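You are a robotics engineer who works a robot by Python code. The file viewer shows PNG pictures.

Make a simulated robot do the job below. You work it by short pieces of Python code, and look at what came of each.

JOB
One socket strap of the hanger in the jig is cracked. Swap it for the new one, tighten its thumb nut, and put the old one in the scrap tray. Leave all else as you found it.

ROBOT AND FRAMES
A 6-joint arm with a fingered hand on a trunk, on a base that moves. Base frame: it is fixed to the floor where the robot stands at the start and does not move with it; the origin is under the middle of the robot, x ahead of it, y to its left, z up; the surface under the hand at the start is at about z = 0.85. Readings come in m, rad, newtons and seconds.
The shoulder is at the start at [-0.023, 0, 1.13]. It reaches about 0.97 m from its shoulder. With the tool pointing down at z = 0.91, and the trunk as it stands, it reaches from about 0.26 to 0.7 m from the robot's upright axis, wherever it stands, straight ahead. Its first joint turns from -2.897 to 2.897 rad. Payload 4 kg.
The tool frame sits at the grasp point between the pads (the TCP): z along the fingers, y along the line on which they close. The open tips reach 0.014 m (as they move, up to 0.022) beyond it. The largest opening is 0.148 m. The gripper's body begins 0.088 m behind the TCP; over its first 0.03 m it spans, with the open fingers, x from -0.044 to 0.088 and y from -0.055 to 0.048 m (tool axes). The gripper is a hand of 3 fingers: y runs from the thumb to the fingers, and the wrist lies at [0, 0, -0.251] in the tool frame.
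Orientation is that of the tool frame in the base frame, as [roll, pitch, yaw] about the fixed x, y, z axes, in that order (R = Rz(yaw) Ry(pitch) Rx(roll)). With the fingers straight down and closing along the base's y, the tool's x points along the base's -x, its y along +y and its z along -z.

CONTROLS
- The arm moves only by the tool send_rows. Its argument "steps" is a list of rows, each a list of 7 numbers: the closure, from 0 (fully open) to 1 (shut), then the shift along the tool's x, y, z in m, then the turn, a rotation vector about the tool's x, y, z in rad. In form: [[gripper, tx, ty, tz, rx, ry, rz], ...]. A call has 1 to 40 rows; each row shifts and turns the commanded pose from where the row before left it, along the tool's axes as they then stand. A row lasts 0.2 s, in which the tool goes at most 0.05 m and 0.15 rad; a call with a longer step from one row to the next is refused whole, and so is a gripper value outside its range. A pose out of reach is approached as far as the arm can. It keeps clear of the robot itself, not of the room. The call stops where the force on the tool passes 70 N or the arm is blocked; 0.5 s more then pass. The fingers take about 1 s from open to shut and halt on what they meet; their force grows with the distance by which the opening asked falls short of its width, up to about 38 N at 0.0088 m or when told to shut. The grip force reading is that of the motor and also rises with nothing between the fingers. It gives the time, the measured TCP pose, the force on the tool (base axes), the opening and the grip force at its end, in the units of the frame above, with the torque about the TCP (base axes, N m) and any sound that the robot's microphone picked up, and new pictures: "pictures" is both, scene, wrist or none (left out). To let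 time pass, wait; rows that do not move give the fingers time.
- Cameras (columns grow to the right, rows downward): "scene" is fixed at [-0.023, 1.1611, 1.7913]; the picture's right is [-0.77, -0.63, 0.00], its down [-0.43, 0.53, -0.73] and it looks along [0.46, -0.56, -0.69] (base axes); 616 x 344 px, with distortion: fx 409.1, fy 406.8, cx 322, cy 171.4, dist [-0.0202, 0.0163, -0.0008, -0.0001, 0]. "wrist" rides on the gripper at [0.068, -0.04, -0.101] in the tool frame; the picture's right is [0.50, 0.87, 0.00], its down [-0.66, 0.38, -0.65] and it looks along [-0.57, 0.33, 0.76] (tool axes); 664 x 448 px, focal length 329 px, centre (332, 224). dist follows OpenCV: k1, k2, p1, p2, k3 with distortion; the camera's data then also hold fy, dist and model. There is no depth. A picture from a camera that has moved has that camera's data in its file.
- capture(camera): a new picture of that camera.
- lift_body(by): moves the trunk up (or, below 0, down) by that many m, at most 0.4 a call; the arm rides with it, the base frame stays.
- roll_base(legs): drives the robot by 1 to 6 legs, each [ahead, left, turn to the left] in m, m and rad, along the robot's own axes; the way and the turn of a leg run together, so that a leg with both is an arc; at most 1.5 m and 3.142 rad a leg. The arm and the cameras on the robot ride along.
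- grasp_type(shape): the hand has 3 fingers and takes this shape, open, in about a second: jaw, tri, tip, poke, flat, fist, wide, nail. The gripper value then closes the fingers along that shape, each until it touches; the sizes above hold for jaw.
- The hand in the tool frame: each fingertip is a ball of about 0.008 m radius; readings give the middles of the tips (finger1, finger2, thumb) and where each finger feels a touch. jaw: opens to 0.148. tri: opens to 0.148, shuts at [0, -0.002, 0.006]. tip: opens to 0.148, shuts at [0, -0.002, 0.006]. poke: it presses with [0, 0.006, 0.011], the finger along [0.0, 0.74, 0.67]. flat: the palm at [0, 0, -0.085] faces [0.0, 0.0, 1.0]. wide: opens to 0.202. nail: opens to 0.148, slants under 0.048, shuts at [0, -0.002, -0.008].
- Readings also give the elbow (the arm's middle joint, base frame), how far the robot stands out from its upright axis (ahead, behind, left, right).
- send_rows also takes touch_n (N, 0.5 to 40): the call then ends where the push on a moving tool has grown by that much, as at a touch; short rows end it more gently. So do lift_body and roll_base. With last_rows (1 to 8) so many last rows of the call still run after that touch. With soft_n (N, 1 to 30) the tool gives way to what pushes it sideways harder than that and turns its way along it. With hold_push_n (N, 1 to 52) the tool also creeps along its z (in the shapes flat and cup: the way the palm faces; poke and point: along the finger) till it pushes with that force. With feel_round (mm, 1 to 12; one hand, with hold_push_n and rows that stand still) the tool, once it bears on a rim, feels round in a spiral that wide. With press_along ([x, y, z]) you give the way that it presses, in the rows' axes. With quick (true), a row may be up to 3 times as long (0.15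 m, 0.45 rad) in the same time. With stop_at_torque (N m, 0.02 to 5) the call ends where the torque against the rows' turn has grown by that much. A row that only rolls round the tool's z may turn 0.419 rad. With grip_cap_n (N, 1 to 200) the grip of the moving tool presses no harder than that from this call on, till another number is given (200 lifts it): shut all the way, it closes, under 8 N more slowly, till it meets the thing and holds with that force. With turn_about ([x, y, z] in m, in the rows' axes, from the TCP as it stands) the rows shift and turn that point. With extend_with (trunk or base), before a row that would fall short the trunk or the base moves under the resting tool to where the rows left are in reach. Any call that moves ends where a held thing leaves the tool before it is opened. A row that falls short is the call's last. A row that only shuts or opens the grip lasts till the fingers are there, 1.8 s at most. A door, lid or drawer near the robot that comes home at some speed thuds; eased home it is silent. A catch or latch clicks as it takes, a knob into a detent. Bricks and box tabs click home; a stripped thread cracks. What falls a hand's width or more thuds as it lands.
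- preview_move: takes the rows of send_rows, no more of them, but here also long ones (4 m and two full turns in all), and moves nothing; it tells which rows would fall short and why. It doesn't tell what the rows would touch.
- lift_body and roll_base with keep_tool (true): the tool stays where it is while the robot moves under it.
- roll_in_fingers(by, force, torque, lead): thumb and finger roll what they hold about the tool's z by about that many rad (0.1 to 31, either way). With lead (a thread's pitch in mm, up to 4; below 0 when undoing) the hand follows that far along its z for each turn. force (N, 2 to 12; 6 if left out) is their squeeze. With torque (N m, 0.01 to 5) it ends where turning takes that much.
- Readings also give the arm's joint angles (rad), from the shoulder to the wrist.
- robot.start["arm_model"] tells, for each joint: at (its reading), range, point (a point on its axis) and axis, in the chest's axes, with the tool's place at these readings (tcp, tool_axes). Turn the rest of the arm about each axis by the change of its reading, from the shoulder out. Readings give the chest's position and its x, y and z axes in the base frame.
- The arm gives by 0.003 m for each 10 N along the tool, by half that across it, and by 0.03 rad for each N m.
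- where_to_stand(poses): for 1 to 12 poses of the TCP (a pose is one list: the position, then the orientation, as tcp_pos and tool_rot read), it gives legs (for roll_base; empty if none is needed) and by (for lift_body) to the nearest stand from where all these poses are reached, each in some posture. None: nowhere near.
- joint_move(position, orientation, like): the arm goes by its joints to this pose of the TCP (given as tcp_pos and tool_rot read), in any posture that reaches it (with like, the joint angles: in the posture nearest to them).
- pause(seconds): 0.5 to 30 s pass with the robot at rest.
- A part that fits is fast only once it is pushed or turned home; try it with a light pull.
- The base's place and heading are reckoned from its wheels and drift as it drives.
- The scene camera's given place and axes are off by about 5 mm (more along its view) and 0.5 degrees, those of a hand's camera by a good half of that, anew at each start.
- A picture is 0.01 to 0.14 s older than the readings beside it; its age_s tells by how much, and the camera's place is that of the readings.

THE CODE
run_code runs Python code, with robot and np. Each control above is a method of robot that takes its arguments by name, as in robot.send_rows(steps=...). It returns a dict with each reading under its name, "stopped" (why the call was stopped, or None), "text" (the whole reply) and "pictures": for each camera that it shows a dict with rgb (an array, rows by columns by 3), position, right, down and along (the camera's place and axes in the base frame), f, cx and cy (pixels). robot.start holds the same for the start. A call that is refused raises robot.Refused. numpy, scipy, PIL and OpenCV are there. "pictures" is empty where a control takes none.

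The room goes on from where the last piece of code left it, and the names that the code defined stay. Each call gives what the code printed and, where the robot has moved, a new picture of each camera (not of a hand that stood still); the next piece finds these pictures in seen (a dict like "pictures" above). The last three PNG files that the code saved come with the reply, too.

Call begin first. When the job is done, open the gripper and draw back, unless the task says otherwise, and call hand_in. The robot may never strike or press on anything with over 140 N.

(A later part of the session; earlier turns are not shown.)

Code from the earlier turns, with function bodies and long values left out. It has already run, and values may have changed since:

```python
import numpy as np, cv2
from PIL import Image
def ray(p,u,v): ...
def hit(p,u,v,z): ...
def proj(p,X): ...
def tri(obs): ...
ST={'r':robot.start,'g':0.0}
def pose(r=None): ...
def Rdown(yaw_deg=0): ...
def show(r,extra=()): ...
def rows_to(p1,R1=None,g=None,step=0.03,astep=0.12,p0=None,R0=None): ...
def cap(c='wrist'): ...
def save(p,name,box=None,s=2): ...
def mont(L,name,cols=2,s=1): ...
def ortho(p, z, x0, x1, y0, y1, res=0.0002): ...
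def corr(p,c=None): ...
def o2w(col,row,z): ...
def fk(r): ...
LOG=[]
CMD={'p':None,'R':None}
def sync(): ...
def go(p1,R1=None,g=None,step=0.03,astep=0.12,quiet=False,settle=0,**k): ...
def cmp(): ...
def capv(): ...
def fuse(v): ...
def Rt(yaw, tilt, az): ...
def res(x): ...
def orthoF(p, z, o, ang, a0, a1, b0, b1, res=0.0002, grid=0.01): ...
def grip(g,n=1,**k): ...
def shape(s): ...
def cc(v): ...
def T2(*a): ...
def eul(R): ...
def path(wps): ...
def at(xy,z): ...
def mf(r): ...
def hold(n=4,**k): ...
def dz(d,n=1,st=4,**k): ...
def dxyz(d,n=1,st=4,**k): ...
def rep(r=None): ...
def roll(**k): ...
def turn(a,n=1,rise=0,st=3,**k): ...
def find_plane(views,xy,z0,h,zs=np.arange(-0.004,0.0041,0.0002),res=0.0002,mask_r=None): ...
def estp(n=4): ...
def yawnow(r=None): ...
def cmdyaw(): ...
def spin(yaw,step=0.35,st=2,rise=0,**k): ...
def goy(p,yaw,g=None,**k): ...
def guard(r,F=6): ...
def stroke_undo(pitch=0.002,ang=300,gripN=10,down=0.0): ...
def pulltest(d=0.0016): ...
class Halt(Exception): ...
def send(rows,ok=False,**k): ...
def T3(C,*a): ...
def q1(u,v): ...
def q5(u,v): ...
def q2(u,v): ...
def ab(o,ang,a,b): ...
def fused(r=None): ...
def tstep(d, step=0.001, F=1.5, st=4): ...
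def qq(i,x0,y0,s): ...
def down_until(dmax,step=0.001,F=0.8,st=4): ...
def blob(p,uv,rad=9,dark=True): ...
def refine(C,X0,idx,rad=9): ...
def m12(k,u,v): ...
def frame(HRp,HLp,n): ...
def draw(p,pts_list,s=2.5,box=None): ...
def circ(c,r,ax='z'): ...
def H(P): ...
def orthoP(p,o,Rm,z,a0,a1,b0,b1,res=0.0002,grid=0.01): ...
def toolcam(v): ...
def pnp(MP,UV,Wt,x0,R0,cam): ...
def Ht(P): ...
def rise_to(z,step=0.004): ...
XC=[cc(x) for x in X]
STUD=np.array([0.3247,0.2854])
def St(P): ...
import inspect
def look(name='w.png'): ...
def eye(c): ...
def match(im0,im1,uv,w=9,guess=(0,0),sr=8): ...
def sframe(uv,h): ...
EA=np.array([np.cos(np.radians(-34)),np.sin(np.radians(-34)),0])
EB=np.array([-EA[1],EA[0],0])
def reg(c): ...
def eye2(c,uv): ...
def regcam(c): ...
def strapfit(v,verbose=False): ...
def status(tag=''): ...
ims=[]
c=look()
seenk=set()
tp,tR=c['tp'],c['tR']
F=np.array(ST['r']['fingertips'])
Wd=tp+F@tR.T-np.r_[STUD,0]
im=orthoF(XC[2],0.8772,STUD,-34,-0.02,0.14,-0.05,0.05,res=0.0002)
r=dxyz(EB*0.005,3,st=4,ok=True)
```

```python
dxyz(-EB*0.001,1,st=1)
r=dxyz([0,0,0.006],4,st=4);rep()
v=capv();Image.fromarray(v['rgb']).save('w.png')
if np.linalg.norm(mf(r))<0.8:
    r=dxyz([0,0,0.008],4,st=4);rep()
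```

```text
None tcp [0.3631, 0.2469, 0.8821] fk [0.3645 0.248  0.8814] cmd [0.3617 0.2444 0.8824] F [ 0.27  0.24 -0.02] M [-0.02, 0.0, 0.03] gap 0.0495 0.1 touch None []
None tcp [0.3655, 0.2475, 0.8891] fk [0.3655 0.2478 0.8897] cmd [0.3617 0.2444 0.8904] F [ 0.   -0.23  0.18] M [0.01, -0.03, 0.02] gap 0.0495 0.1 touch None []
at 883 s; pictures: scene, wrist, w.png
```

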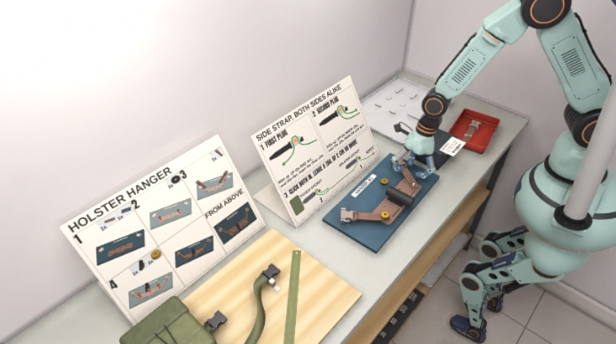

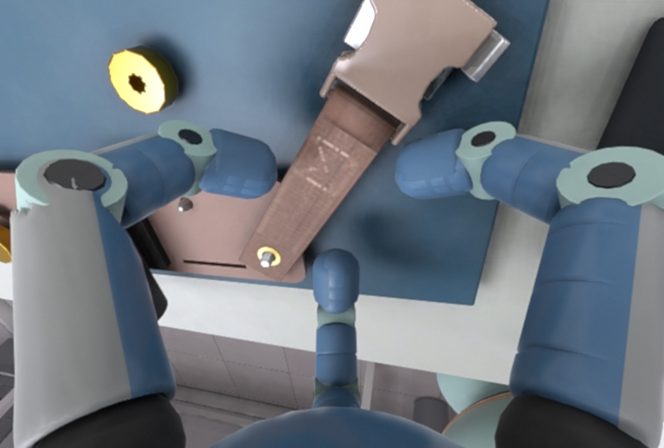

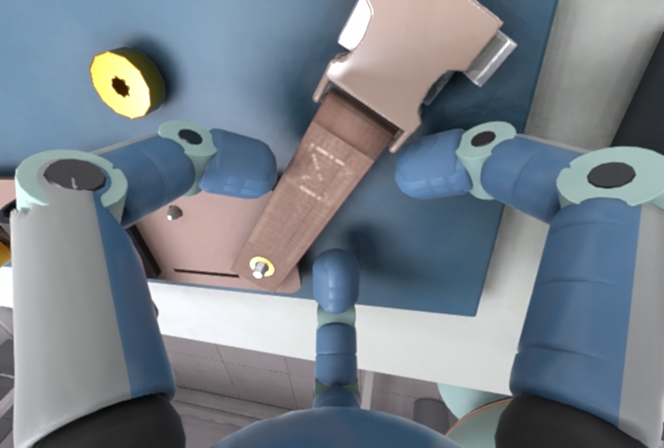

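```python
rise_to(0.97,step=0.015);rep()
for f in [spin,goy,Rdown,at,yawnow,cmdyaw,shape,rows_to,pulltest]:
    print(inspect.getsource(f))
print(ST['r']['joint angles'],yawnow(),cmdyaw())
last=None
for r,p,R in LOG:
    if r.get('shape')=='tip' and 395<r['time']<500:
        print(r['time'],p,round(r['finger_gap'],4),r['grasp_force'],mf(r),r['joint angles'][6],r['fingertips'] if r['time']>430 else '')
```

```text
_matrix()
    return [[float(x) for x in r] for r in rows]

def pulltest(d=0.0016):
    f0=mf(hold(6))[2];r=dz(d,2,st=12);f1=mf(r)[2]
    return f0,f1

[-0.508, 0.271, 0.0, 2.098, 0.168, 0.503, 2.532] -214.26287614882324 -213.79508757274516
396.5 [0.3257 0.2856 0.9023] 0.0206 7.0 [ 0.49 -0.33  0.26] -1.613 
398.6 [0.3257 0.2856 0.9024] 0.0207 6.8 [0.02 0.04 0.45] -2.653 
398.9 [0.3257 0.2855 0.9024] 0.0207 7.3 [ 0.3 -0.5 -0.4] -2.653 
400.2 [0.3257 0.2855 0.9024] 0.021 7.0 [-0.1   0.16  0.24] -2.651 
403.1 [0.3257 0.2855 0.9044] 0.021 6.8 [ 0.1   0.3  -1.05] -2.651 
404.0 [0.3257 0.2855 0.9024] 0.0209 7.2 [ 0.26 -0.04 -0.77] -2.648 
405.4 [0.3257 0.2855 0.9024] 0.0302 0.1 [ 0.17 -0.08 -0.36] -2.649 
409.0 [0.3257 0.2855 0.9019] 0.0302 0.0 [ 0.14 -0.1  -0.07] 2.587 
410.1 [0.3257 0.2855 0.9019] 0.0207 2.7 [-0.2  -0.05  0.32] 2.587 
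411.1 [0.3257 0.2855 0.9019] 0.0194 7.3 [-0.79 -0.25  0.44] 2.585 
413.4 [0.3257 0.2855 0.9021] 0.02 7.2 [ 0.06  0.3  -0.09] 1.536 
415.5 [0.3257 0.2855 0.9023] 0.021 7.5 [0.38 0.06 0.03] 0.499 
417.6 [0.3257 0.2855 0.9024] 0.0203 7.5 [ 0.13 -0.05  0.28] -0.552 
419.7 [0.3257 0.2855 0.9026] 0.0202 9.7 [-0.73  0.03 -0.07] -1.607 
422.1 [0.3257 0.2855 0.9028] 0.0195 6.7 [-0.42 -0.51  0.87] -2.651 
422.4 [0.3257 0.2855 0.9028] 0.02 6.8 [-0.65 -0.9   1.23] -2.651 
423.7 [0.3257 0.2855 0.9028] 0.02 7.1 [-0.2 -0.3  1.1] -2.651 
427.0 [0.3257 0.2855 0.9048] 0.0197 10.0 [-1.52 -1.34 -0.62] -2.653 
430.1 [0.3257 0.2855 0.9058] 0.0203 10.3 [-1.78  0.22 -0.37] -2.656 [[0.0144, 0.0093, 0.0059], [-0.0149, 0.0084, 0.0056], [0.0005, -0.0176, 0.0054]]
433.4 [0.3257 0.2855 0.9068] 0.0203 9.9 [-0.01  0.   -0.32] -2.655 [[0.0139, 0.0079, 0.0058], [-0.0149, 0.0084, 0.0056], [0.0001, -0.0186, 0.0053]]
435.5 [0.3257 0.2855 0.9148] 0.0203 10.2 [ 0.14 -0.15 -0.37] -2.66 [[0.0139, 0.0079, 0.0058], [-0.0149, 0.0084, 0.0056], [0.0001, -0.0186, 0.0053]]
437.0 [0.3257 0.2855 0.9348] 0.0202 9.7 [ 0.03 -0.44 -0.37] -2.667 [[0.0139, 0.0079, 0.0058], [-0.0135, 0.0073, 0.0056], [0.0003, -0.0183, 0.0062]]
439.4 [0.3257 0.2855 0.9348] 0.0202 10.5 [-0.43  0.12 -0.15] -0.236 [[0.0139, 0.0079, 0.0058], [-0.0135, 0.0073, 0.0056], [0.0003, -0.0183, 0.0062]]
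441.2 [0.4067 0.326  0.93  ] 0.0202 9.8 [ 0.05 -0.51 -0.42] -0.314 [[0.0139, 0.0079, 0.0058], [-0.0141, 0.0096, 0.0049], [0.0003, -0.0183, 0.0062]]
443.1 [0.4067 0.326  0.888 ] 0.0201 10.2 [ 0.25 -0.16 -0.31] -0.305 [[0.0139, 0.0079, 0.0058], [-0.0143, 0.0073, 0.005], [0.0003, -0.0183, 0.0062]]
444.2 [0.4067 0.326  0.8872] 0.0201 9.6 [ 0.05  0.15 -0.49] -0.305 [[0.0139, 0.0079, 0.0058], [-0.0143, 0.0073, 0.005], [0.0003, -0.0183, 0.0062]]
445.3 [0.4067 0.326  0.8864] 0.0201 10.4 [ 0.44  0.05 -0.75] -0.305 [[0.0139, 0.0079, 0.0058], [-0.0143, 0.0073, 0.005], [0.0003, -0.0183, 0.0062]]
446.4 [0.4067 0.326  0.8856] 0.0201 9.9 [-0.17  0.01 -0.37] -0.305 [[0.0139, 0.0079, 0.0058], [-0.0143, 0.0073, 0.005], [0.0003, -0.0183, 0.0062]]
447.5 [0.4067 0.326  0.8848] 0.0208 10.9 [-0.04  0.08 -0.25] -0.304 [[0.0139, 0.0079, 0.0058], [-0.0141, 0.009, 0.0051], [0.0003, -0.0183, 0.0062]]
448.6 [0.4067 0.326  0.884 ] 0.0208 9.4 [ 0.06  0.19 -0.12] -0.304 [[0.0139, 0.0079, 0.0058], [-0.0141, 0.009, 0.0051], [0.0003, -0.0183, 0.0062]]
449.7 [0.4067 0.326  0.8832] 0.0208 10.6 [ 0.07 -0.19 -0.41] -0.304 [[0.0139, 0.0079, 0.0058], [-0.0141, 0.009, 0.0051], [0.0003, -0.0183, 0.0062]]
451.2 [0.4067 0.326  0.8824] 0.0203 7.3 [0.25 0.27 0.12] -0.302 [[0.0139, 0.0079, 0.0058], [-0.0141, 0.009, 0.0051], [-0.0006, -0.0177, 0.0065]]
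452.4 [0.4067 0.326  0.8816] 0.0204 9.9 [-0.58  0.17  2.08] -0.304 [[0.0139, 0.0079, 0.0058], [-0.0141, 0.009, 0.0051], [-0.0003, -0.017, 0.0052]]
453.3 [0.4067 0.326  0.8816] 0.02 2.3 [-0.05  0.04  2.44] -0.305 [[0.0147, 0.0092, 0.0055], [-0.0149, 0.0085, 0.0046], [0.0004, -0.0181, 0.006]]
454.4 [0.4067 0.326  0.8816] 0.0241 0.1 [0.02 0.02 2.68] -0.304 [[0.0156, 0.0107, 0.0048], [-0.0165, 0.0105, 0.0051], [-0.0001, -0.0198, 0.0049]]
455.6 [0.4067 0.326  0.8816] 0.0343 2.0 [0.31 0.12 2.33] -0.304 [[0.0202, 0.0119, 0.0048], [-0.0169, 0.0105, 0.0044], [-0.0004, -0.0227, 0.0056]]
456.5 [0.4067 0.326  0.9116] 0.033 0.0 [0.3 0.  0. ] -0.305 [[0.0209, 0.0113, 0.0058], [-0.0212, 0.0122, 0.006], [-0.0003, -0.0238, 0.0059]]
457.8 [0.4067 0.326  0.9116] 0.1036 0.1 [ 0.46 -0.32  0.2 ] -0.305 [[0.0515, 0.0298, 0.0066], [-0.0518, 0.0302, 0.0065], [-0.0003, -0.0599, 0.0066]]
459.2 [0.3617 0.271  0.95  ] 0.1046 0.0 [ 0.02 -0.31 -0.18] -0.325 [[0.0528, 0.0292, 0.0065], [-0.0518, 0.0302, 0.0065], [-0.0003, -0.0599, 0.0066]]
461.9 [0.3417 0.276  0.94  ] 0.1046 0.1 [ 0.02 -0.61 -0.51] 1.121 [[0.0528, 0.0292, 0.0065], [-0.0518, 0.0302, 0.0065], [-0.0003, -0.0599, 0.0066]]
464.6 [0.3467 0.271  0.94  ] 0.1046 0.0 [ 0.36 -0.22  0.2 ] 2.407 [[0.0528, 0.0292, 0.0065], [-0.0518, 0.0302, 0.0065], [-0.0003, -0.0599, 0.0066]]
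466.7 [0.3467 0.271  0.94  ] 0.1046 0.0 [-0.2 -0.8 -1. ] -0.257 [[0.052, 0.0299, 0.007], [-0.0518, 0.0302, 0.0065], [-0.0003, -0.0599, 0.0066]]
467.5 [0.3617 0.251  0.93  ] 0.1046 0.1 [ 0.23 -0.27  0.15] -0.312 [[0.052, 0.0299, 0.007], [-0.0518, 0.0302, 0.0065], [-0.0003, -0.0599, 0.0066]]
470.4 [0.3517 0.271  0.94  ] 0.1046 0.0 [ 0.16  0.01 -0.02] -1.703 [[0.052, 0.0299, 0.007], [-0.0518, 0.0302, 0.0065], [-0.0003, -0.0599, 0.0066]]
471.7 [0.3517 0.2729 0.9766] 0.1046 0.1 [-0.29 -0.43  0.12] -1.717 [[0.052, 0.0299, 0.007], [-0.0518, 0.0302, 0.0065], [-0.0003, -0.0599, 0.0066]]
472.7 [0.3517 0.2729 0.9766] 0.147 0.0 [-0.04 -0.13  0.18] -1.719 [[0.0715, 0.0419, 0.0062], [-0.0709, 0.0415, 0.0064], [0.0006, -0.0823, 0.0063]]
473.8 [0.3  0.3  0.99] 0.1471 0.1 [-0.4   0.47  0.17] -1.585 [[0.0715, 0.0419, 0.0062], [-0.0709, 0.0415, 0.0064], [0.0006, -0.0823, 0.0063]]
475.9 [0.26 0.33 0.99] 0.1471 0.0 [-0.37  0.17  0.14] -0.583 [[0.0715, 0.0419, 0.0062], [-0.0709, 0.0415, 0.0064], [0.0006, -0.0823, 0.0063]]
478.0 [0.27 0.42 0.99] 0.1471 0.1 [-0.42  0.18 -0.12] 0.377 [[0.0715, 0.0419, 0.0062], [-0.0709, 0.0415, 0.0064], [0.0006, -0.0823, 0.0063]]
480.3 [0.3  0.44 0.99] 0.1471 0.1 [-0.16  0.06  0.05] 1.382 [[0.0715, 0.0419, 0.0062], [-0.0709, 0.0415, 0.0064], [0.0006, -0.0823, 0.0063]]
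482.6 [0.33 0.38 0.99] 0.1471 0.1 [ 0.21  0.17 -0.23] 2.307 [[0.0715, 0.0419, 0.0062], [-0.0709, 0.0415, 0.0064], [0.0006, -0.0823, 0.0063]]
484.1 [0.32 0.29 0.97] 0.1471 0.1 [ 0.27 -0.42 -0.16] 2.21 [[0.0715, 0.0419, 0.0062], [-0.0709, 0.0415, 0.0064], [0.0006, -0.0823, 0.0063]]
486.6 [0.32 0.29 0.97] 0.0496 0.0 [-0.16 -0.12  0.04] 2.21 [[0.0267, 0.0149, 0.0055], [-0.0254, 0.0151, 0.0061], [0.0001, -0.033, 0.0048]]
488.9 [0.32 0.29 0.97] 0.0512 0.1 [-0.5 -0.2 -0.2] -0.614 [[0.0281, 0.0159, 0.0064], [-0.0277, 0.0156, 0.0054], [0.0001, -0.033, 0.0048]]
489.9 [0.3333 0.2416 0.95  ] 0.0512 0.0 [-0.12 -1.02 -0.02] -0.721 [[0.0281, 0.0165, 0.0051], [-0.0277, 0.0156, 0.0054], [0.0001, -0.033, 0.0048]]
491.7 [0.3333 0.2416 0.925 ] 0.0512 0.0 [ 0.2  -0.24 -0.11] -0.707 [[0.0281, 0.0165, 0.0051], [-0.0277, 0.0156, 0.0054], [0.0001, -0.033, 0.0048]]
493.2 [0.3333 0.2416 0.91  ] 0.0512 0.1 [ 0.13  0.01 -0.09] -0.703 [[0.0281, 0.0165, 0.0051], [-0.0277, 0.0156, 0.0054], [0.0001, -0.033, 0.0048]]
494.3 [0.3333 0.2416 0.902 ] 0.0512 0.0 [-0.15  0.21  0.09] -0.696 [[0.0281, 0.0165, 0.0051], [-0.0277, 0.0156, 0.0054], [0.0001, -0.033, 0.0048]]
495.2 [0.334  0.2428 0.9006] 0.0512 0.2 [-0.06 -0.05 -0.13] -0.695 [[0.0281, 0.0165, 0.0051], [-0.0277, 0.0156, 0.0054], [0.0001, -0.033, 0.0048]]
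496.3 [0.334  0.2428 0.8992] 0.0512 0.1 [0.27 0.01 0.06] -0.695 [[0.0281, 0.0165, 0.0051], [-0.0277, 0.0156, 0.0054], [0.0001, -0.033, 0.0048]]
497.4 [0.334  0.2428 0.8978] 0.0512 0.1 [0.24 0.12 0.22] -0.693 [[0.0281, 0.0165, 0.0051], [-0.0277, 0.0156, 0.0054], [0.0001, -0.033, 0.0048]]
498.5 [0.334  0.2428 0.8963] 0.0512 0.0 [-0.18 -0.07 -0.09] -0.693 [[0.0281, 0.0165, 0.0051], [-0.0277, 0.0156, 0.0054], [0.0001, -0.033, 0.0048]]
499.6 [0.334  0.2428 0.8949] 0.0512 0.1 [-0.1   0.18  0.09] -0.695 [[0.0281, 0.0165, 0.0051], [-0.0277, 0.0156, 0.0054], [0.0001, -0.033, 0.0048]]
at 884 s; pictures: scene, wrist
```

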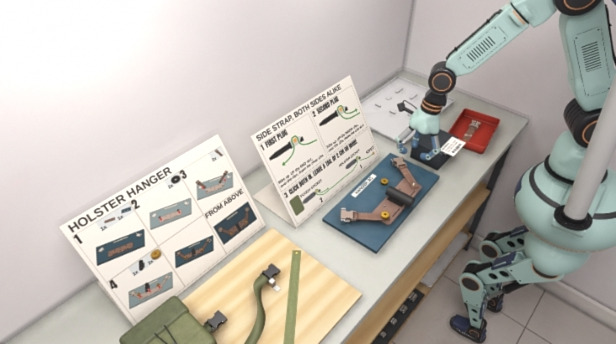

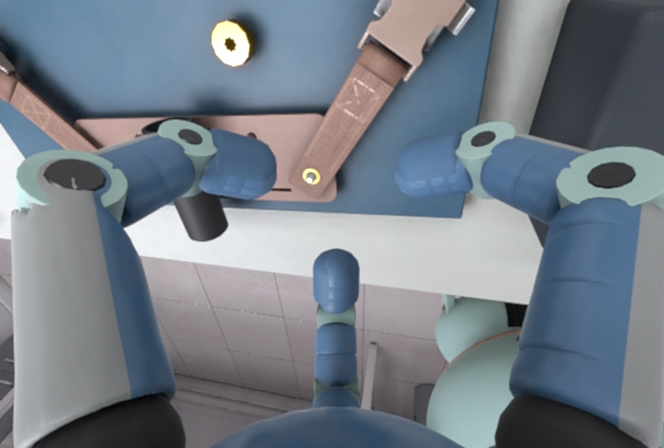

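```python
for r,p,R in LOG:
    if r.get('shape')=='tip' and 439<r['time']<457:
        print(r['time'],p,r['tcp_pos'],round(np.degrees(np.arctan2(-R[1,0],-R[0,0])),1),r['joint angles'])
```

```text
439.4 [0.3257 0.2855 0.9348] [0.3249, 0.2861, 0.9325] -30.0 [-0.702, 0.408, 0.0, 2.002, -0.14, 0.637, -0.236]
441.2 [0.4067 0.326  0.93  ] [0.407, 0.3258, 0.9282] -30.0 [-0.66, 0.588, 0.0, 1.663, -0.11, 0.792, -0.314]
443.1 [0.4067 0.326  0.888 ] [0.4053, 0.325, 0.8858] -30.0 [-0.654, 0.658, 0.0, 1.682, -0.12, 0.703, -0.305]
444.2 [0.4067 0.326  0.8872] [0.4045, 0.3249, 0.8847] -30.0 [-0.654, 0.66, 0.0, 1.682, -0.122, 0.702, -0.305]
445.3 [0.4067 0.326  0.8864] [0.4045, 0.3272, 0.8842] -30.0 [-0.654, 0.661, 0.0, 1.679, -0.12, 0.703, -0.305]
446.4 [0.4067 0.326  0.8856] [0.4059, 0.3264, 0.8832] -30.0 [-0.654, 0.663, 0.0, 1.679, -0.122, 0.702, -0.305]
447.5 [0.4067 0.326  0.8848] [0.405, 0.3263, 0.8818] -30.0 [-0.656, 0.665, 0.0, 1.679, -0.122, 0.7, -0.304]
448.6 [0.4067 0.326  0.884 ] [0.4045, 0.3267, 0.8822] -30.0 [-0.654, 0.667, 0.0, 1.679, -0.122, 0.698, -0.304]
449.7 [0.4067 0.326  0.8832] [0.4045, 0.3267, 0.8822] -30.0 [-0.654, 0.667, 0.0, 1.679, -0.122, 0.698, -0.304]
451.2 [0.4067 0.326  0.8824] [0.4052, 0.3287, 0.8814] -30.0 [-0.656, 0.67, 0.0, 1.674, -0.122, 0.698, -0.302]
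452.4 [0.4067 0.326  0.8816] [0.4059, 0.3262, 0.8797] -30.0 [-0.654, 0.67, 0.0, 1.674, -0.122, 0.7, -0.304]
453.3 [0.4067 0.326  0.8816] [0.4062, 0.3262, 0.8802] -30.0 [-0.654, 0.67, 0.0, 1.674, -0.122, 0.7, -0.305]
454.4 [0.4067 0.326  0.8816] [0.4061, 0.3262, 0.8799] -30.0 [-0.654, 0.67, 0.0, 1.674, -0.122, 0.698, -0.304]
455.6 [0.4067 0.326  0.8816] [0.406, 0.326, 0.8793] -30.0 [-0.654, 0.672, 0.0, 1.674, -0.122, 0.698, -0.304]
456.5 [0.4067 0.326  0.9116] [0.4071, 0.3263, 0.8855] -30.0 [-0.654, 0.661, 0.0, 1.67, -0.12, 0.71, -0.305]
at 884 s; pictures: none, as the robot has not moved
```

```python
rise_to(0.985,step=0.015)
shape('tip');r=grip(0.76,2,grip_cap_n=5)
NUT=np.array([0.4061,0.3251])
y=cmdyaw();go([0.37,0.28,0.985],Rdown(y),quiet=True)
spin(-30,st=1)
go([NUT[0],NUT[1],0.95],Rdown(-30),quiet=True)
go([NUT[0],NUT[1],0.915],Rdown(-30),quiet=True,settle=5,step=0.015);rep()
print(estp(1),yawnow())
v=capv();c=cc(v)
Image.fromarray(orthoF(c,0.8780,NUT,0,-0.025,0.025,-0.025,0.025,res=0.00007,grid=0.005)).save('o.png')
```

```text
None tcp [0.4089, 0.325, 0.9174] fk [0.4091 0.3259 0.9164] cmd [0.4061 0.3251 0.915 ] F [ 0.15 -0.12 -0.14] M [-0.05, -0.01, 0.02] gap 0.0367 0.0 touch None []
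[0.0027 0.0003 0.0016] -29.99964923475045
at 895 s; pictures: scene, wrist, o.png
```

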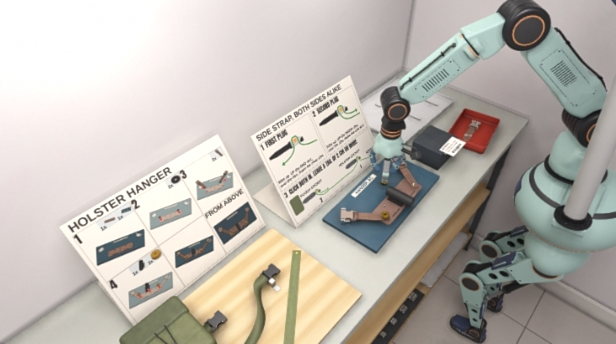

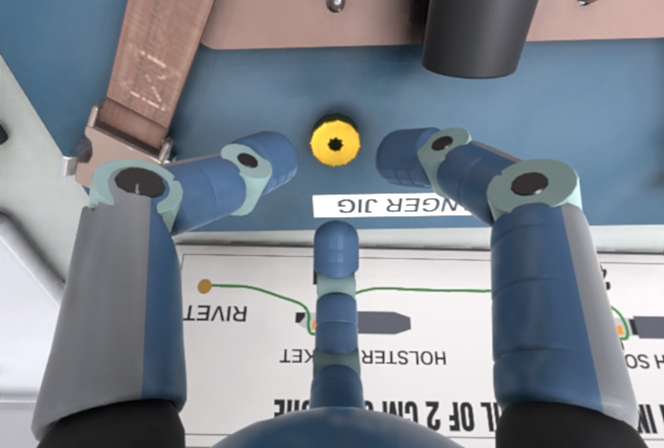

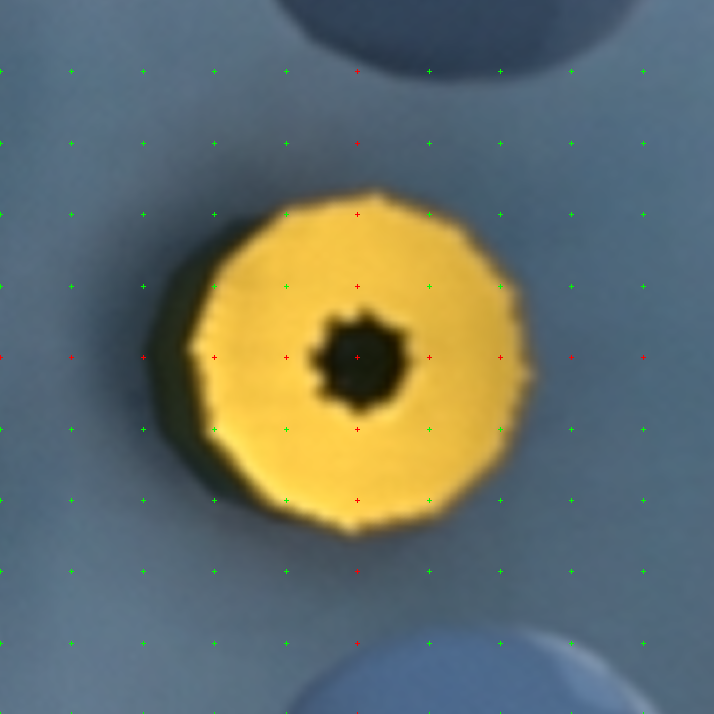

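```python
NUT=np.array([0.4063,0.3249])
OFF=-estp(1)
go(at(NUT,0.905),Rdown(-20),quiet=True,settle=4,step=0.01);print(estp(1))
go(at(NUT,0.898),Rdown(-20),quiet=True,settle=4,step=0.005);print(estp(1))
OFF=-estp(2)
go(at(NUT,0.892),Rdown(-20),quiet=True,settle=4,step=0.004);print(estp(1))
go(at(NUT,0.886),Rdown(-20),quiet=True,settle=4,step=0.003);print(estp(1));rep()
OFF=-estp(4);print(OFF)
v=capv();c=cc(v);print(c['tp'])
Image.fromarray(orthoF(c,0.8780,NUT,0,-0.025,0.025,-0.025,0.025,res=0.00007,grid=0.005)).save('o.png')
```

```text
[0.0023 0.0021 0.0014]
[0.0024 0.0016 0.0011]
[ 0.0022  0.0021 -0.0006]
[ 0.0021  0.0028 -0.0007]
None tcp [0.4058, 0.3254, 0.8839] fk [0.4068 0.3264 0.8847] cmd [0.4039 0.323  0.8848] F [0.18 0.14 0.28] M [0.01, 0.01, 0.01] gap 0.0367 0.1 touch None []
[-0.0023 -0.0022 -0.0003]
[0.4063 0.3261 0.8838]
at 901 s; pictures: scene, wrist, o.png
```

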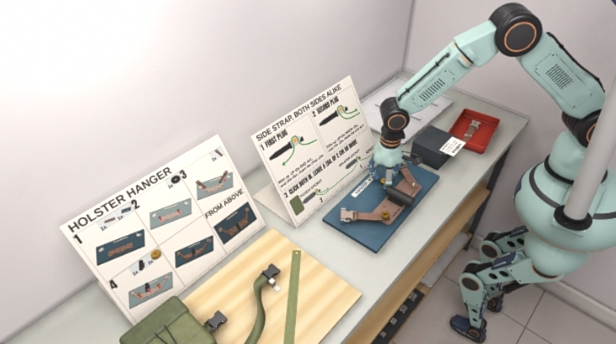

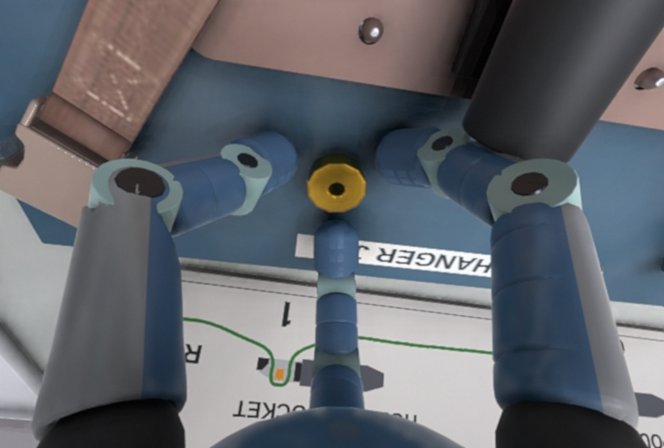

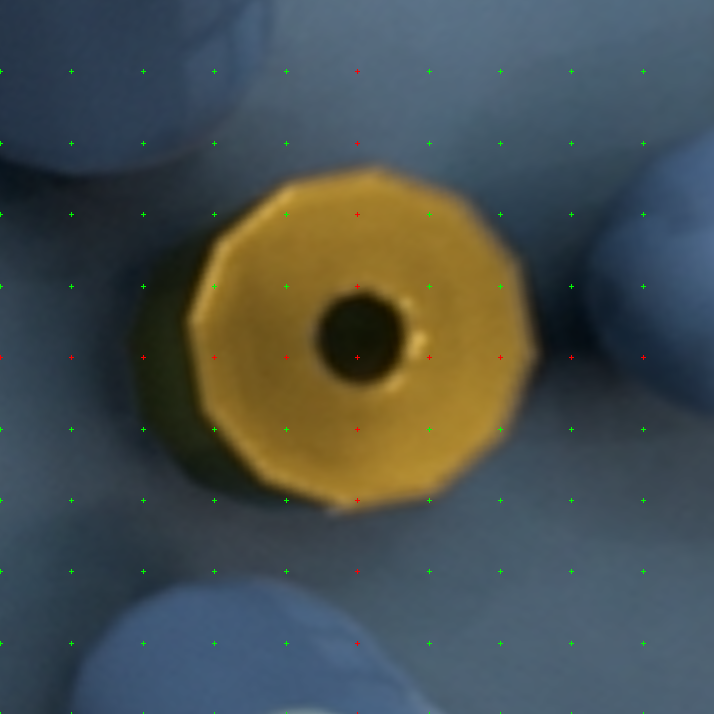

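```python
r=down_until(0.005,step=0.0007,F=0.8)
ZJ=CMD['p'][2];print(ZJ,mf(r))
r=dz(0.0014,1,st=4);rep()
grip(1.0,1,grip_cap_n=4);r=hold(4,grip_cap_n=4);rep();print(r['fingertips'])
r=hold(4,grip_cap_n=8);rep();print(r['fingertips'])
v=capv();c=cc(v);NG=c
Image.fromarray(orthoF(c,0.8780,c['tp'][:2],0,-0.025,0.025,-0.025,0.025,res=0.00007,grid=0.005)).save('o.png')
```

```text
contact 6
None tcp [0.4056, 0.3234, 0.8812] fk [0.4064 0.3251 0.8813] cmd [0.4039 0.323  0.8806] F [0.88 0.52 1.91] M [0.02, -0.02, -0.01] gap 0.036 0.1 touch [[0.0199, 0.0151, 0.0145], [-0.0211, 0.0112, 0.015], None] []
0.8805784860850879 [0.48 0.24 2.14]
None tcp [0.4056, 0.3234, 0.8815] fk [0.4067 0.3252 0.8817] cmd [0.4039 0.323  0.882 ] F [ 0.2  -0.21  0.81] M [-0.01, 0.03, 0.01] gap 0.0358 0.1 touch [None, [-0.0203, 0.0139, 0.0148], None] []
None tcp [0.4056, 0.3234, 0.8817] fk [0.4067 0.3252 0.8817] cmd [0.4039 0.323  0.882 ] F [ 0.12 -0.19 -0.18] M [0.01, 0.03, -0.01] gap 0.0198 4.1 touch [[0.0099, 0.0063, 0.0059], [-0.0101, 0.0057, 0.0059], [-0.0006, -0.0109, 0.0058]] []
[[0.0157, 0.009, 0.0068], [-0.0149, 0.0088, 0.0057], [0.0009, -0.0174, 0.006]]
None tcp [0.4056, 0.3234, 0.8817] fk [0.4067 0.3252 0.8817] cmd [0.4039 0.323  0.882 ] F [ 0.2  -0.01  0.05] M [-0.02, 0.03, -0.01] gap 0.0202 8.2 touch [[0.0099, 0.0069, 0.0052], [-0.01, 0.0055, 0.0057], [-0.001, -0.0108, 0.0048]] []
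[[0.0166, 0.0088, 0.0049], [-0.0152, 0.008, 0.0061], [0.0002, -0.0159, 0.005]]
at 915 s; pictures: scene, wrist, o.png
```

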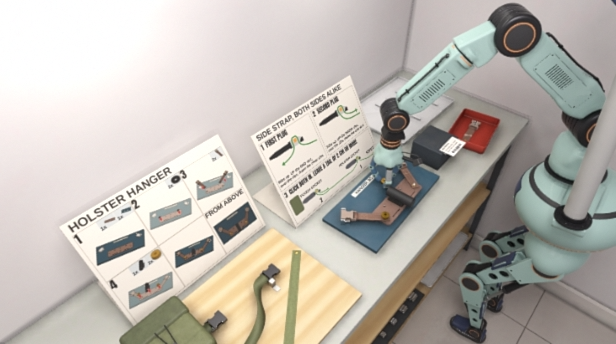

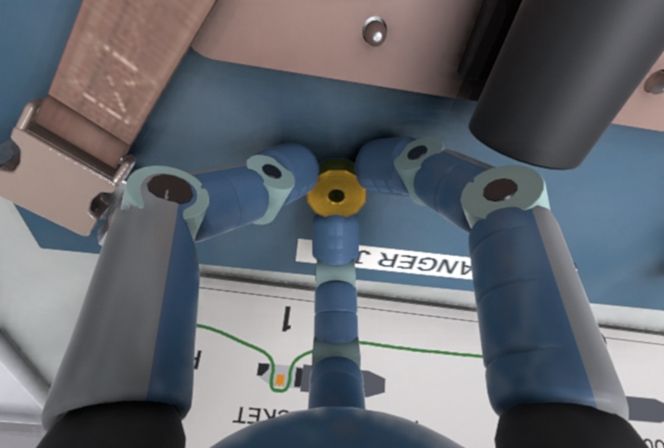

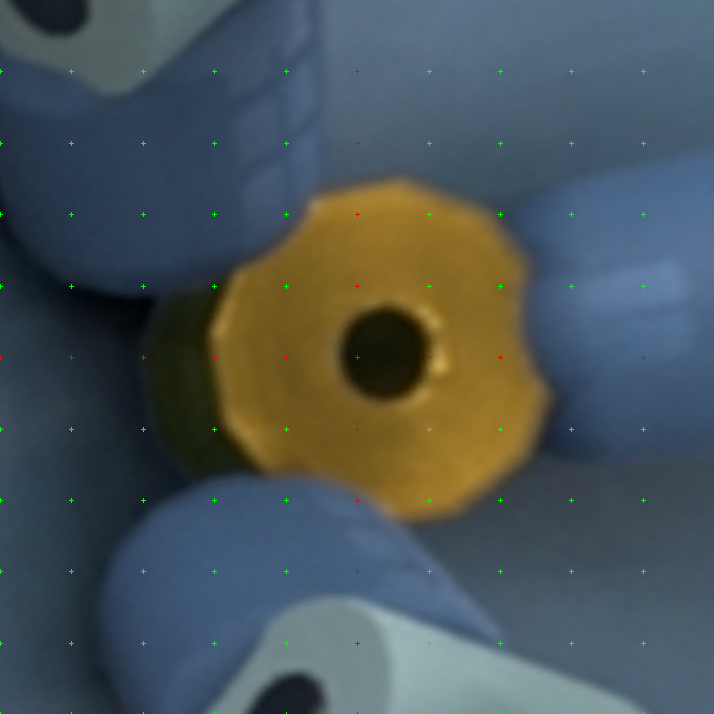

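```python
dxyz([0,0,0.008],4,st=3);rep()
rise_to(0.945,step=0.01)
go(at(STUD,0.945),Rdown(-20),quiet=True,step=0.02,settle=3)
go(at(STUD,0.93),Rdown(-20),quiet=True,step=0.01,settle=4);print(estp(1))
OFF=-estp(2)
go(at(STUD,0.922),Rdown(-20),quiet=True,step=0.004,settle=4);print(estp(1));rep()
v=capv();c=cc(v);N1=c
mont([NG['rgb'][120:240,270:400],c['rgb'][120:240,270:400]],'m.png',2,5)
Image.fromarray(orthoF(c,0.8892,STUD,0,-0.025,0.025,-0.025,0.025,res=0.00007,grid=0.005)).save('o.png');print(c['tp'])
```

```text
None tcp [0.4055, 0.3259, 0.8893] fk [0.4074 0.3267 0.8901] cmd [0.4039 0.323  0.89  ] F [-0.16 -0.24 -0.32] M [0.06, 0.06, 0.02] gap 0.0202 7.7 touch [[0.0096, 0.0071, 0.0048], [-0.0102, 0.0056, 0.0058], [-0.0012, -0.0113, 0.0049]] []
[ 0.0006  0.0025 -0.0013]
[ 0.0021  0.0016 -0.0007]
None tcp [0.3255, 0.2836, 0.9224] fk [0.3261 0.2848 0.9228] cmd [0.3234 0.2826 0.923 ] F [-0.1  -0.1  -0.74] M [0.0, 0.0, 0.0] gap 0.021 7.8 touch [[0.0095, 0.0069, 0.0056], [-0.0106, 0.0044, 0.0053], [-0.0013, -0.0112, 0.0053]] []
[0.3253 0.2842 0.9224]
at 922 s; pictures: scene, wrist, m.png, o.png
```

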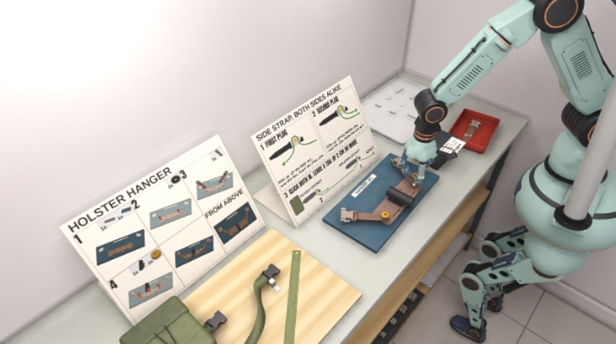

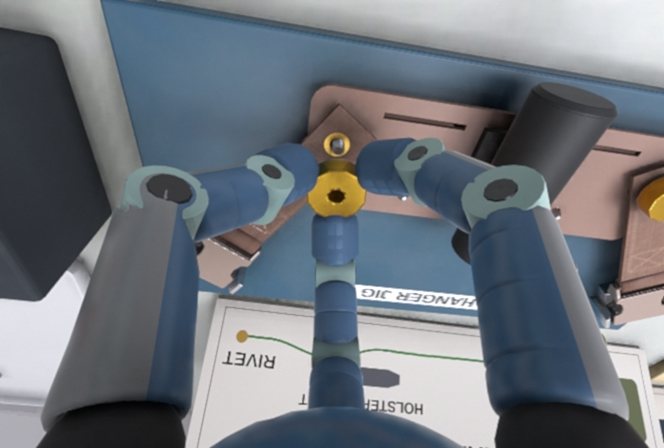

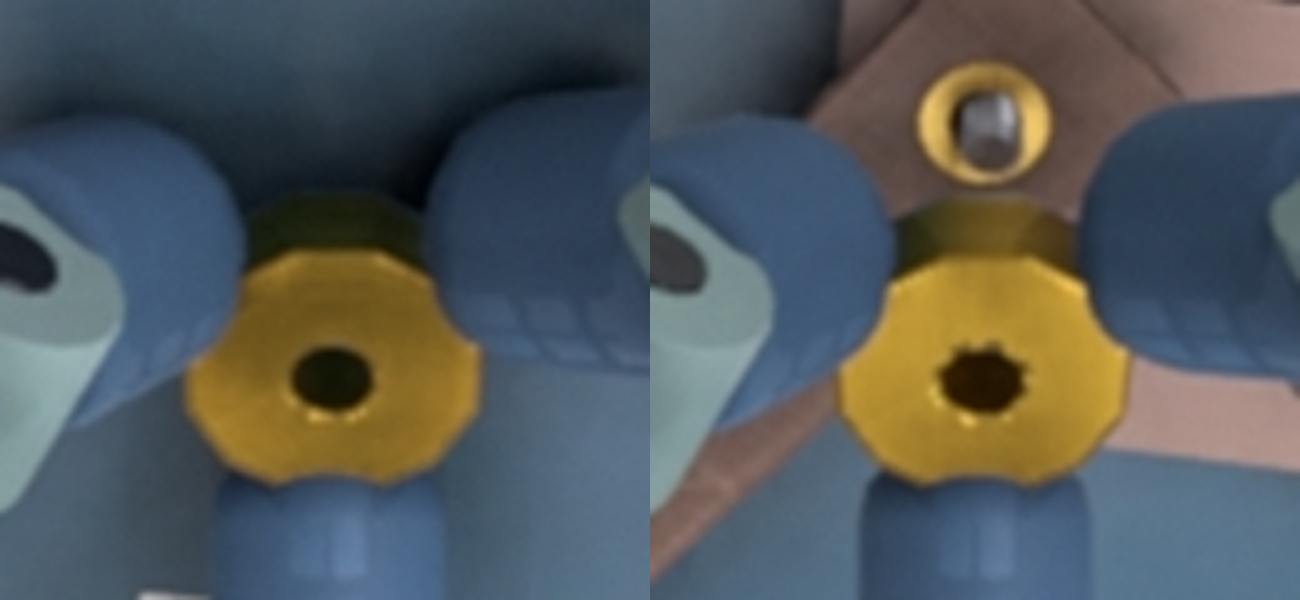

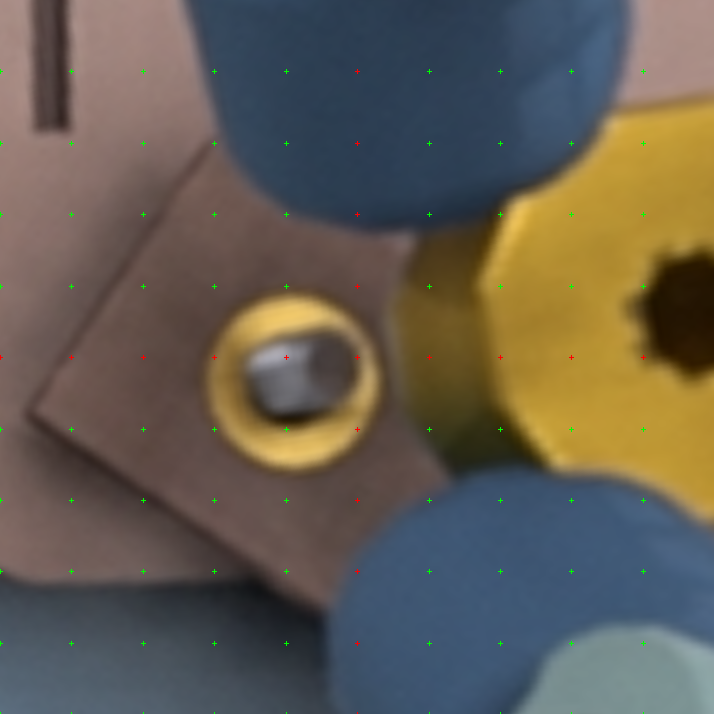

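```python
def ringpos(c,z=0.8838):
    im=orthoF(c,z,STUD,0,-0.012,0.012,-0.012,0.012,res=0.00005,grid=0).astype(float)
    yel=cv2.GaussianBlur((im[...,0]+im[...,1])/2-im[...,2],(0,0),3)
    th_=np.linspace(0,2*np.pi,72,endpoint=False)
    def sc(x):
        o=0
        for r_,w in((0.0052,1),(0.0072,-1)):
            u=(x[0]+r_*np.cos(th_)+0.012)/0.00005;v=(0.012-x[1]-r_*np.sin(th_))/0.00005
            o+=w*cv2.remap(yel.astype(np.float32),u[None].astype(np.float32),v[None].astype(np.float32),cv2.INTER_LINEAR).mean()
        return o
    g=np.arange(-0.004,0.00401,0.0001);S=np.array([[sc((x,y)) for x in g] for y in g]);j,i=np.unravel_index(S.argmax(),S.shape)
    return STUD+np.array([g[i],g[j]])
def nutpos(c,z):
    im=c['rgb'][180:212,320:352].astype(float);m=(im.sum(2)<150)
    yy,xx=np.nonzero(m);return hit(c,320+xx.mean(),180+yy.mean(),z),(320+xx.mean(),180+yy.mean())
RES=[]
def meas():
    v=capv();c=cc(v);S=ringpos(c);P,uv=nutpos(c,c['tp'][2]-0.0032)
    al=np.array(c['along'])[:2];al/=np.linalg.norm(al);la=np.array([al[1],-al[0]])
    print(round(cmdyaw()),'tp',c['tp'],'stud',S,'stud-tp along,right',round((S-c['tp'][:2])@al*1000,1),round((S-c['tp'][:2])@la*1000,1),'nut-tp',round((P[:2]-c['tp'][:2])@al*1000,1),round((P[:2]-c['tp'][:2])@la*1000,1),np.round(uv,1))
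    RES.append((cmdyaw(),c,S,al,la));return c
meas()
for y in(-110,-160,-70,20,110):
    spin(y,st=4);meas()
mont([x[1]['rgb'][120:240,270:400] for x in RES],'m.png',3,3)
rep();print(ST['r']['joint angles'])
```

```text
-20 tp [0.3253 0.2842 0.9224] stud [0.323  0.2842] stud-tp along,right -2.3 -0.4 nut-tp 1.8 0.1 [336.  195.7]
-110 tp [0.3259 0.2845 0.9227] stud [0.3228 0.2849] stud-tp along,right -0.9 3.0 nut-tp 1.2 0.2 [335.6 194.6]
-160 tp [0.3253 0.2856 0.9222] stud [0.323  0.2853] stud-tp along,right 1.7 1.6 nut-tp 0.3 2.4 [330.3 192.6]
-70 tp [0.3255 0.2849 0.9233] stud [0.3232 0.2844] stud-tp along,right -1.4 1.9 nut-tp 1.5 0.2 [335.8 195.1]
20 tp [0.3267 0.2852 0.9227] stud [0.3239 0.2849] stud-tp along,right -2.0 -2.0 nut-tp 1.5 0.1 [336.  195.1]
110 tp [0.326  0.2851 0.9223] stud [0.3235 0.2857] stud-tp along,right 2.3 -1.1 nut-tp 1.5 0.1 [335.9 195. ]
None tcp [0.3254, 0.2856, 0.9226] fk [0.3264 0.2853 0.9224] cmd [0.3234 0.2826 0.923 ] F [ 0.09  0.32 -0.29] M [-0.02, -0.01, -0.01] gap 0.0201 8.0 touch [[0.0104, 0.0072, 0.0065], [-0.0095, 0.0055, 0.0059], [-0.0011, -0.0108, 0.0053]] []
[-0.696, 0.431, 0.0, 2.002, -0.143, 0.62, -2.674]
at 931 s; pictures: scene, wrist, m.png
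```

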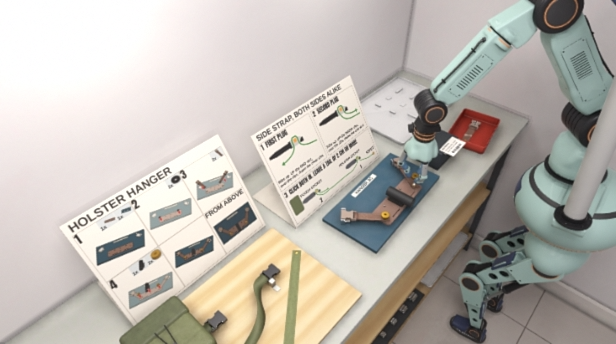

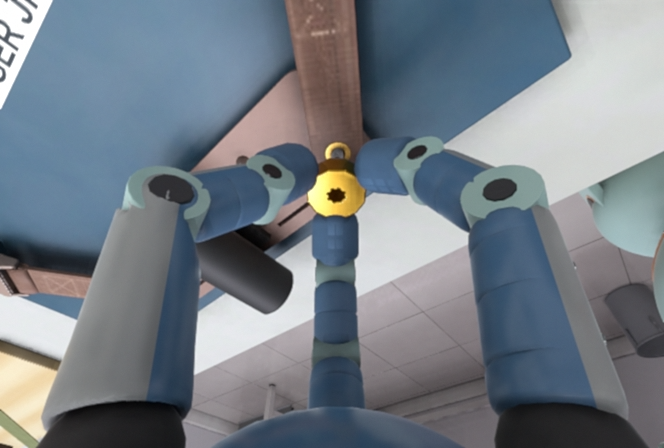

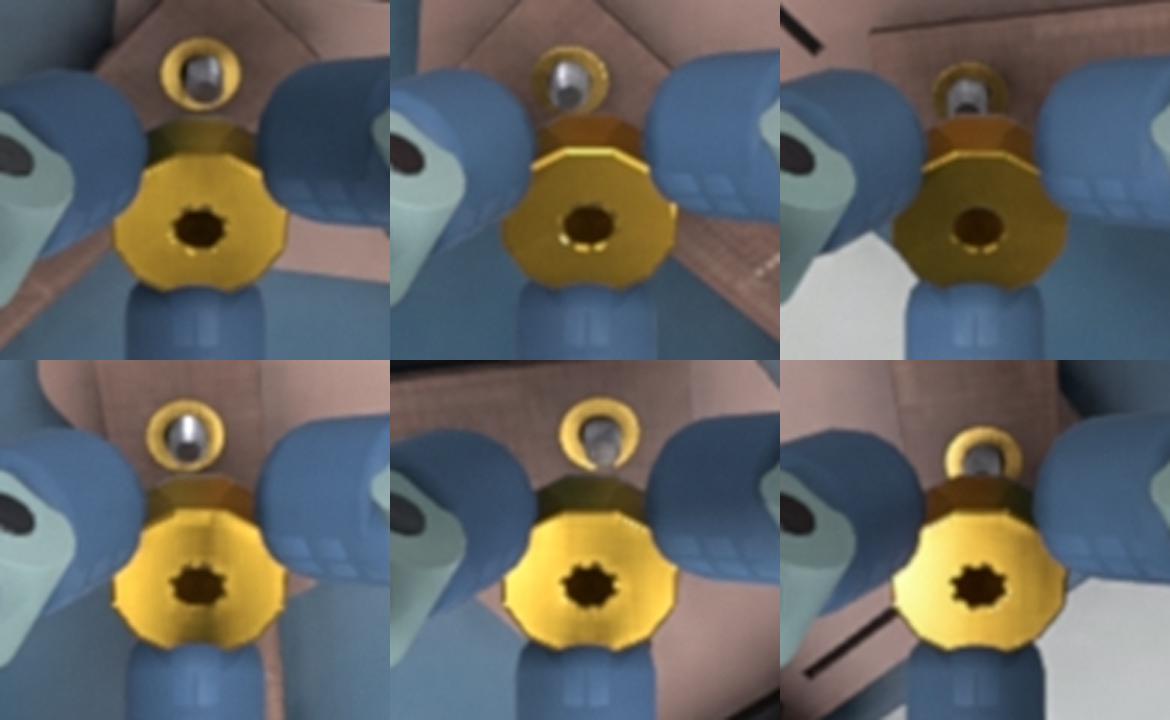

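```python
STUD2=np.array([0.3232,0.2849])
dxyz([-0.0022,-0.0002,0],1,st=4);meas()
dxyz([0,0,-0.014],7,st=4);rep();print(estp(1)+CMD['p'])
ims=[]
for i in range(9):
    r=dxyz([0,0,-0.0008],1,st=5);v=capv();c=cc(v)
    print(i,CMD['p'],c['tp'],mf(r),r['finger_gap'])
    ims.append(c['rgb'][140:240,285:385])
    if np.linalg.norm(mf(r)-[0,0,-0.35])>1.2:break
mont(ims[-6:],'m.png',3,4)
```

```text
110 tp [0.3237 0.2843 0.9223] stud [0.3235 0.2851] stud-tp along,right 0.7 0.5 nut-tp 1.9 -0.1 [336.5 195.8]
None tcp [0.3237, 0.2851, 0.9098] fk [0.3238 0.2859 0.909 ] cmd [0.3212 0.2824 0.909 ] F [-0.07  0.14 -0.31] M [-0.01, 0.0, 0.02] gap 0.0192 7.9 touch [[0.0099, 0.0069, 0.006], [-0.0102, 0.0055, 0.0062], [-0.0009, -0.0097, 0.0047]] []
[0.3235 0.2855 0.9092]
0 [0.3212 0.2824 0.9082] [0.3236 0.2853 0.9082] [-0.08 -0.03 -0.35] 0.0191
1 [0.3212 0.2824 0.9074] [0.3236 0.2853 0.9082] [-0.04 -0.15 -0.43] 0.0191
2 [0.3212 0.2824 0.9066] [0.3232 0.2847 0.9073] [-0.03 -0.06 -0.08] 0.019
3 [0.3212 0.2824 0.9058] [0.3225 0.2841 0.9051] [-0.04  0.14 -0.36] 0.019
4 [0.3212 0.2824 0.905 ] [0.3228 0.2855 0.9051] [ 0.33 -0.14 -0.18] 0.019
5 [0.3212 0.2824 0.9042] [0.3228 0.2855 0.9051] [ 0.16 -0.25 -0.52] 0.0189
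6 [0.3212 0.2824 0.9034] [0.3236 0.2856 0.9033] [ 0.46 -0.13 -0.35] 0.0188
7 [0.3212 0.2824 0.9026] [0.324  0.2851 0.9024] [ 0.74 -0.03 -0.99] 0.0188
8 [0.3212 0.2824 0.9018] [0.3236 0.2847 0.9021] [ 0.11  2.52 -0.16] 0.0186
at 947 s; pictures: scene, wrist, m.png
```

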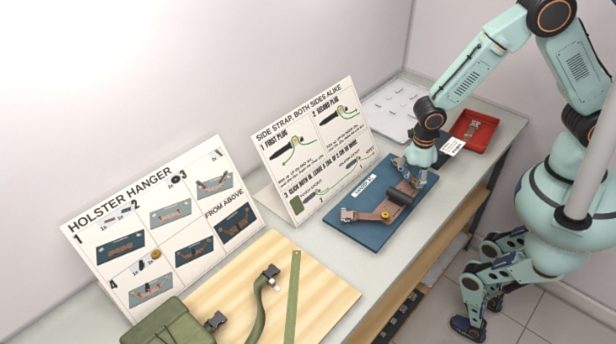

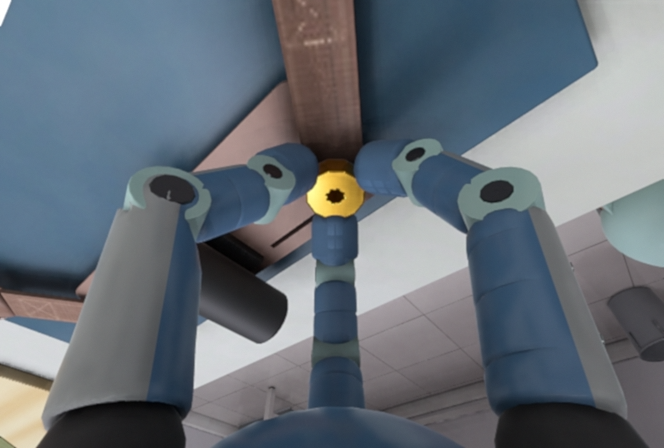

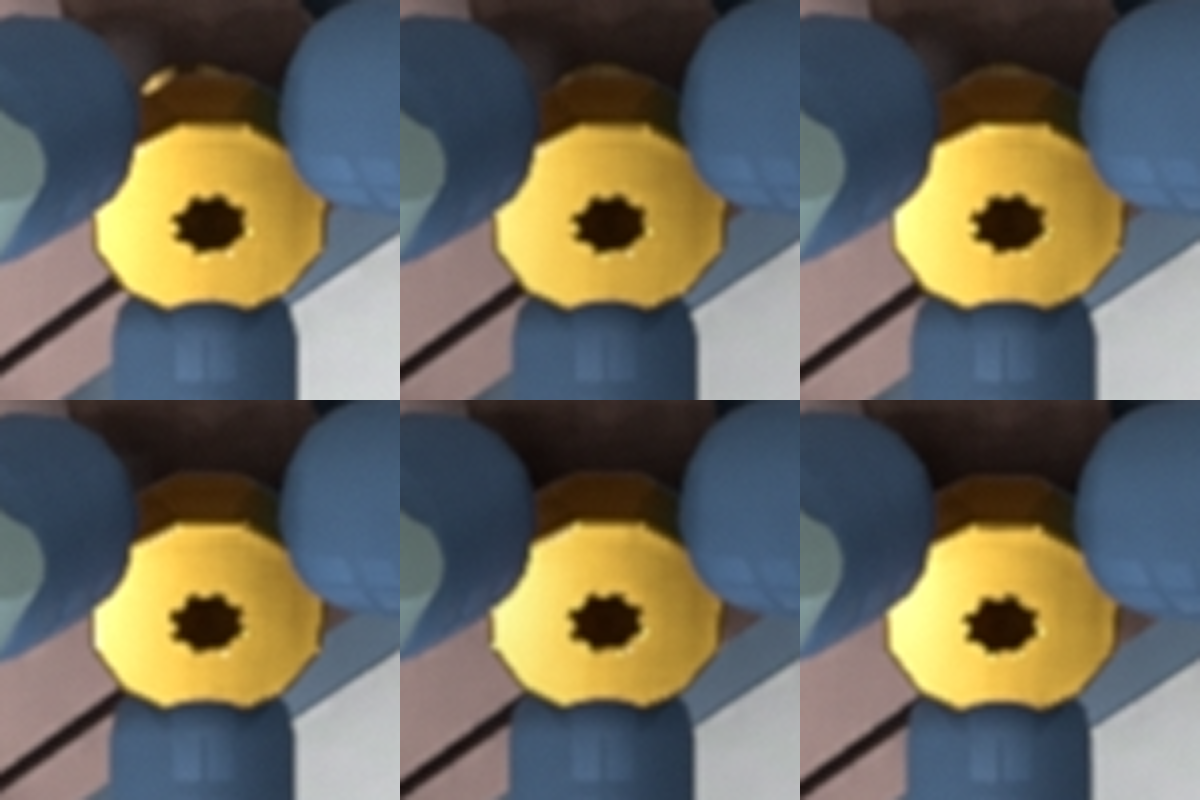

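```python
r=dxyz([0,0.0004,0],1,st=6);rep()
for i in range(3):
    r=dxyz([0,0,-0.0004],1,st=6);rep()
    if mf(r)[2]>0.7:break
print(r['fingertips'])
```

```text
None tcp [0.3232, 0.2855, 0.9025] fk [0.3245 0.2855 0.9026] cmd [0.3212 0.2828 0.9018] F [ 0.25  2.76 -0.13] M [0.04, -0.02, -0.01] gap 0.0186 8.1 touch [[0.0096, 0.0074, 0.0063], [-0.0112, 0.0049, 0.0061], [-0.0011, -0.011, 0.0061]] []
None tcp [0.3232, 0.2857, 0.9021] fk [0.3245 0.286  0.9023] cmd [0.3212 0.2828 0.9014] F [-0.06  1.05  2.25] M [0.02, -0.01, -0.01] gap 0.0186 8.0 touch [[0.0098, 0.0071, 0.0067], [-0.0105, 0.0046, 0.0062], [-0.0014, -0.0118, 0.0056]] []
[[0.0152, 0.0079, 0.0054], [-0.0156, 0.0081, 0.0061], [-0.0001, -0.0165, 0.0057]]
at 950 s; pictures: scene, wrist
```

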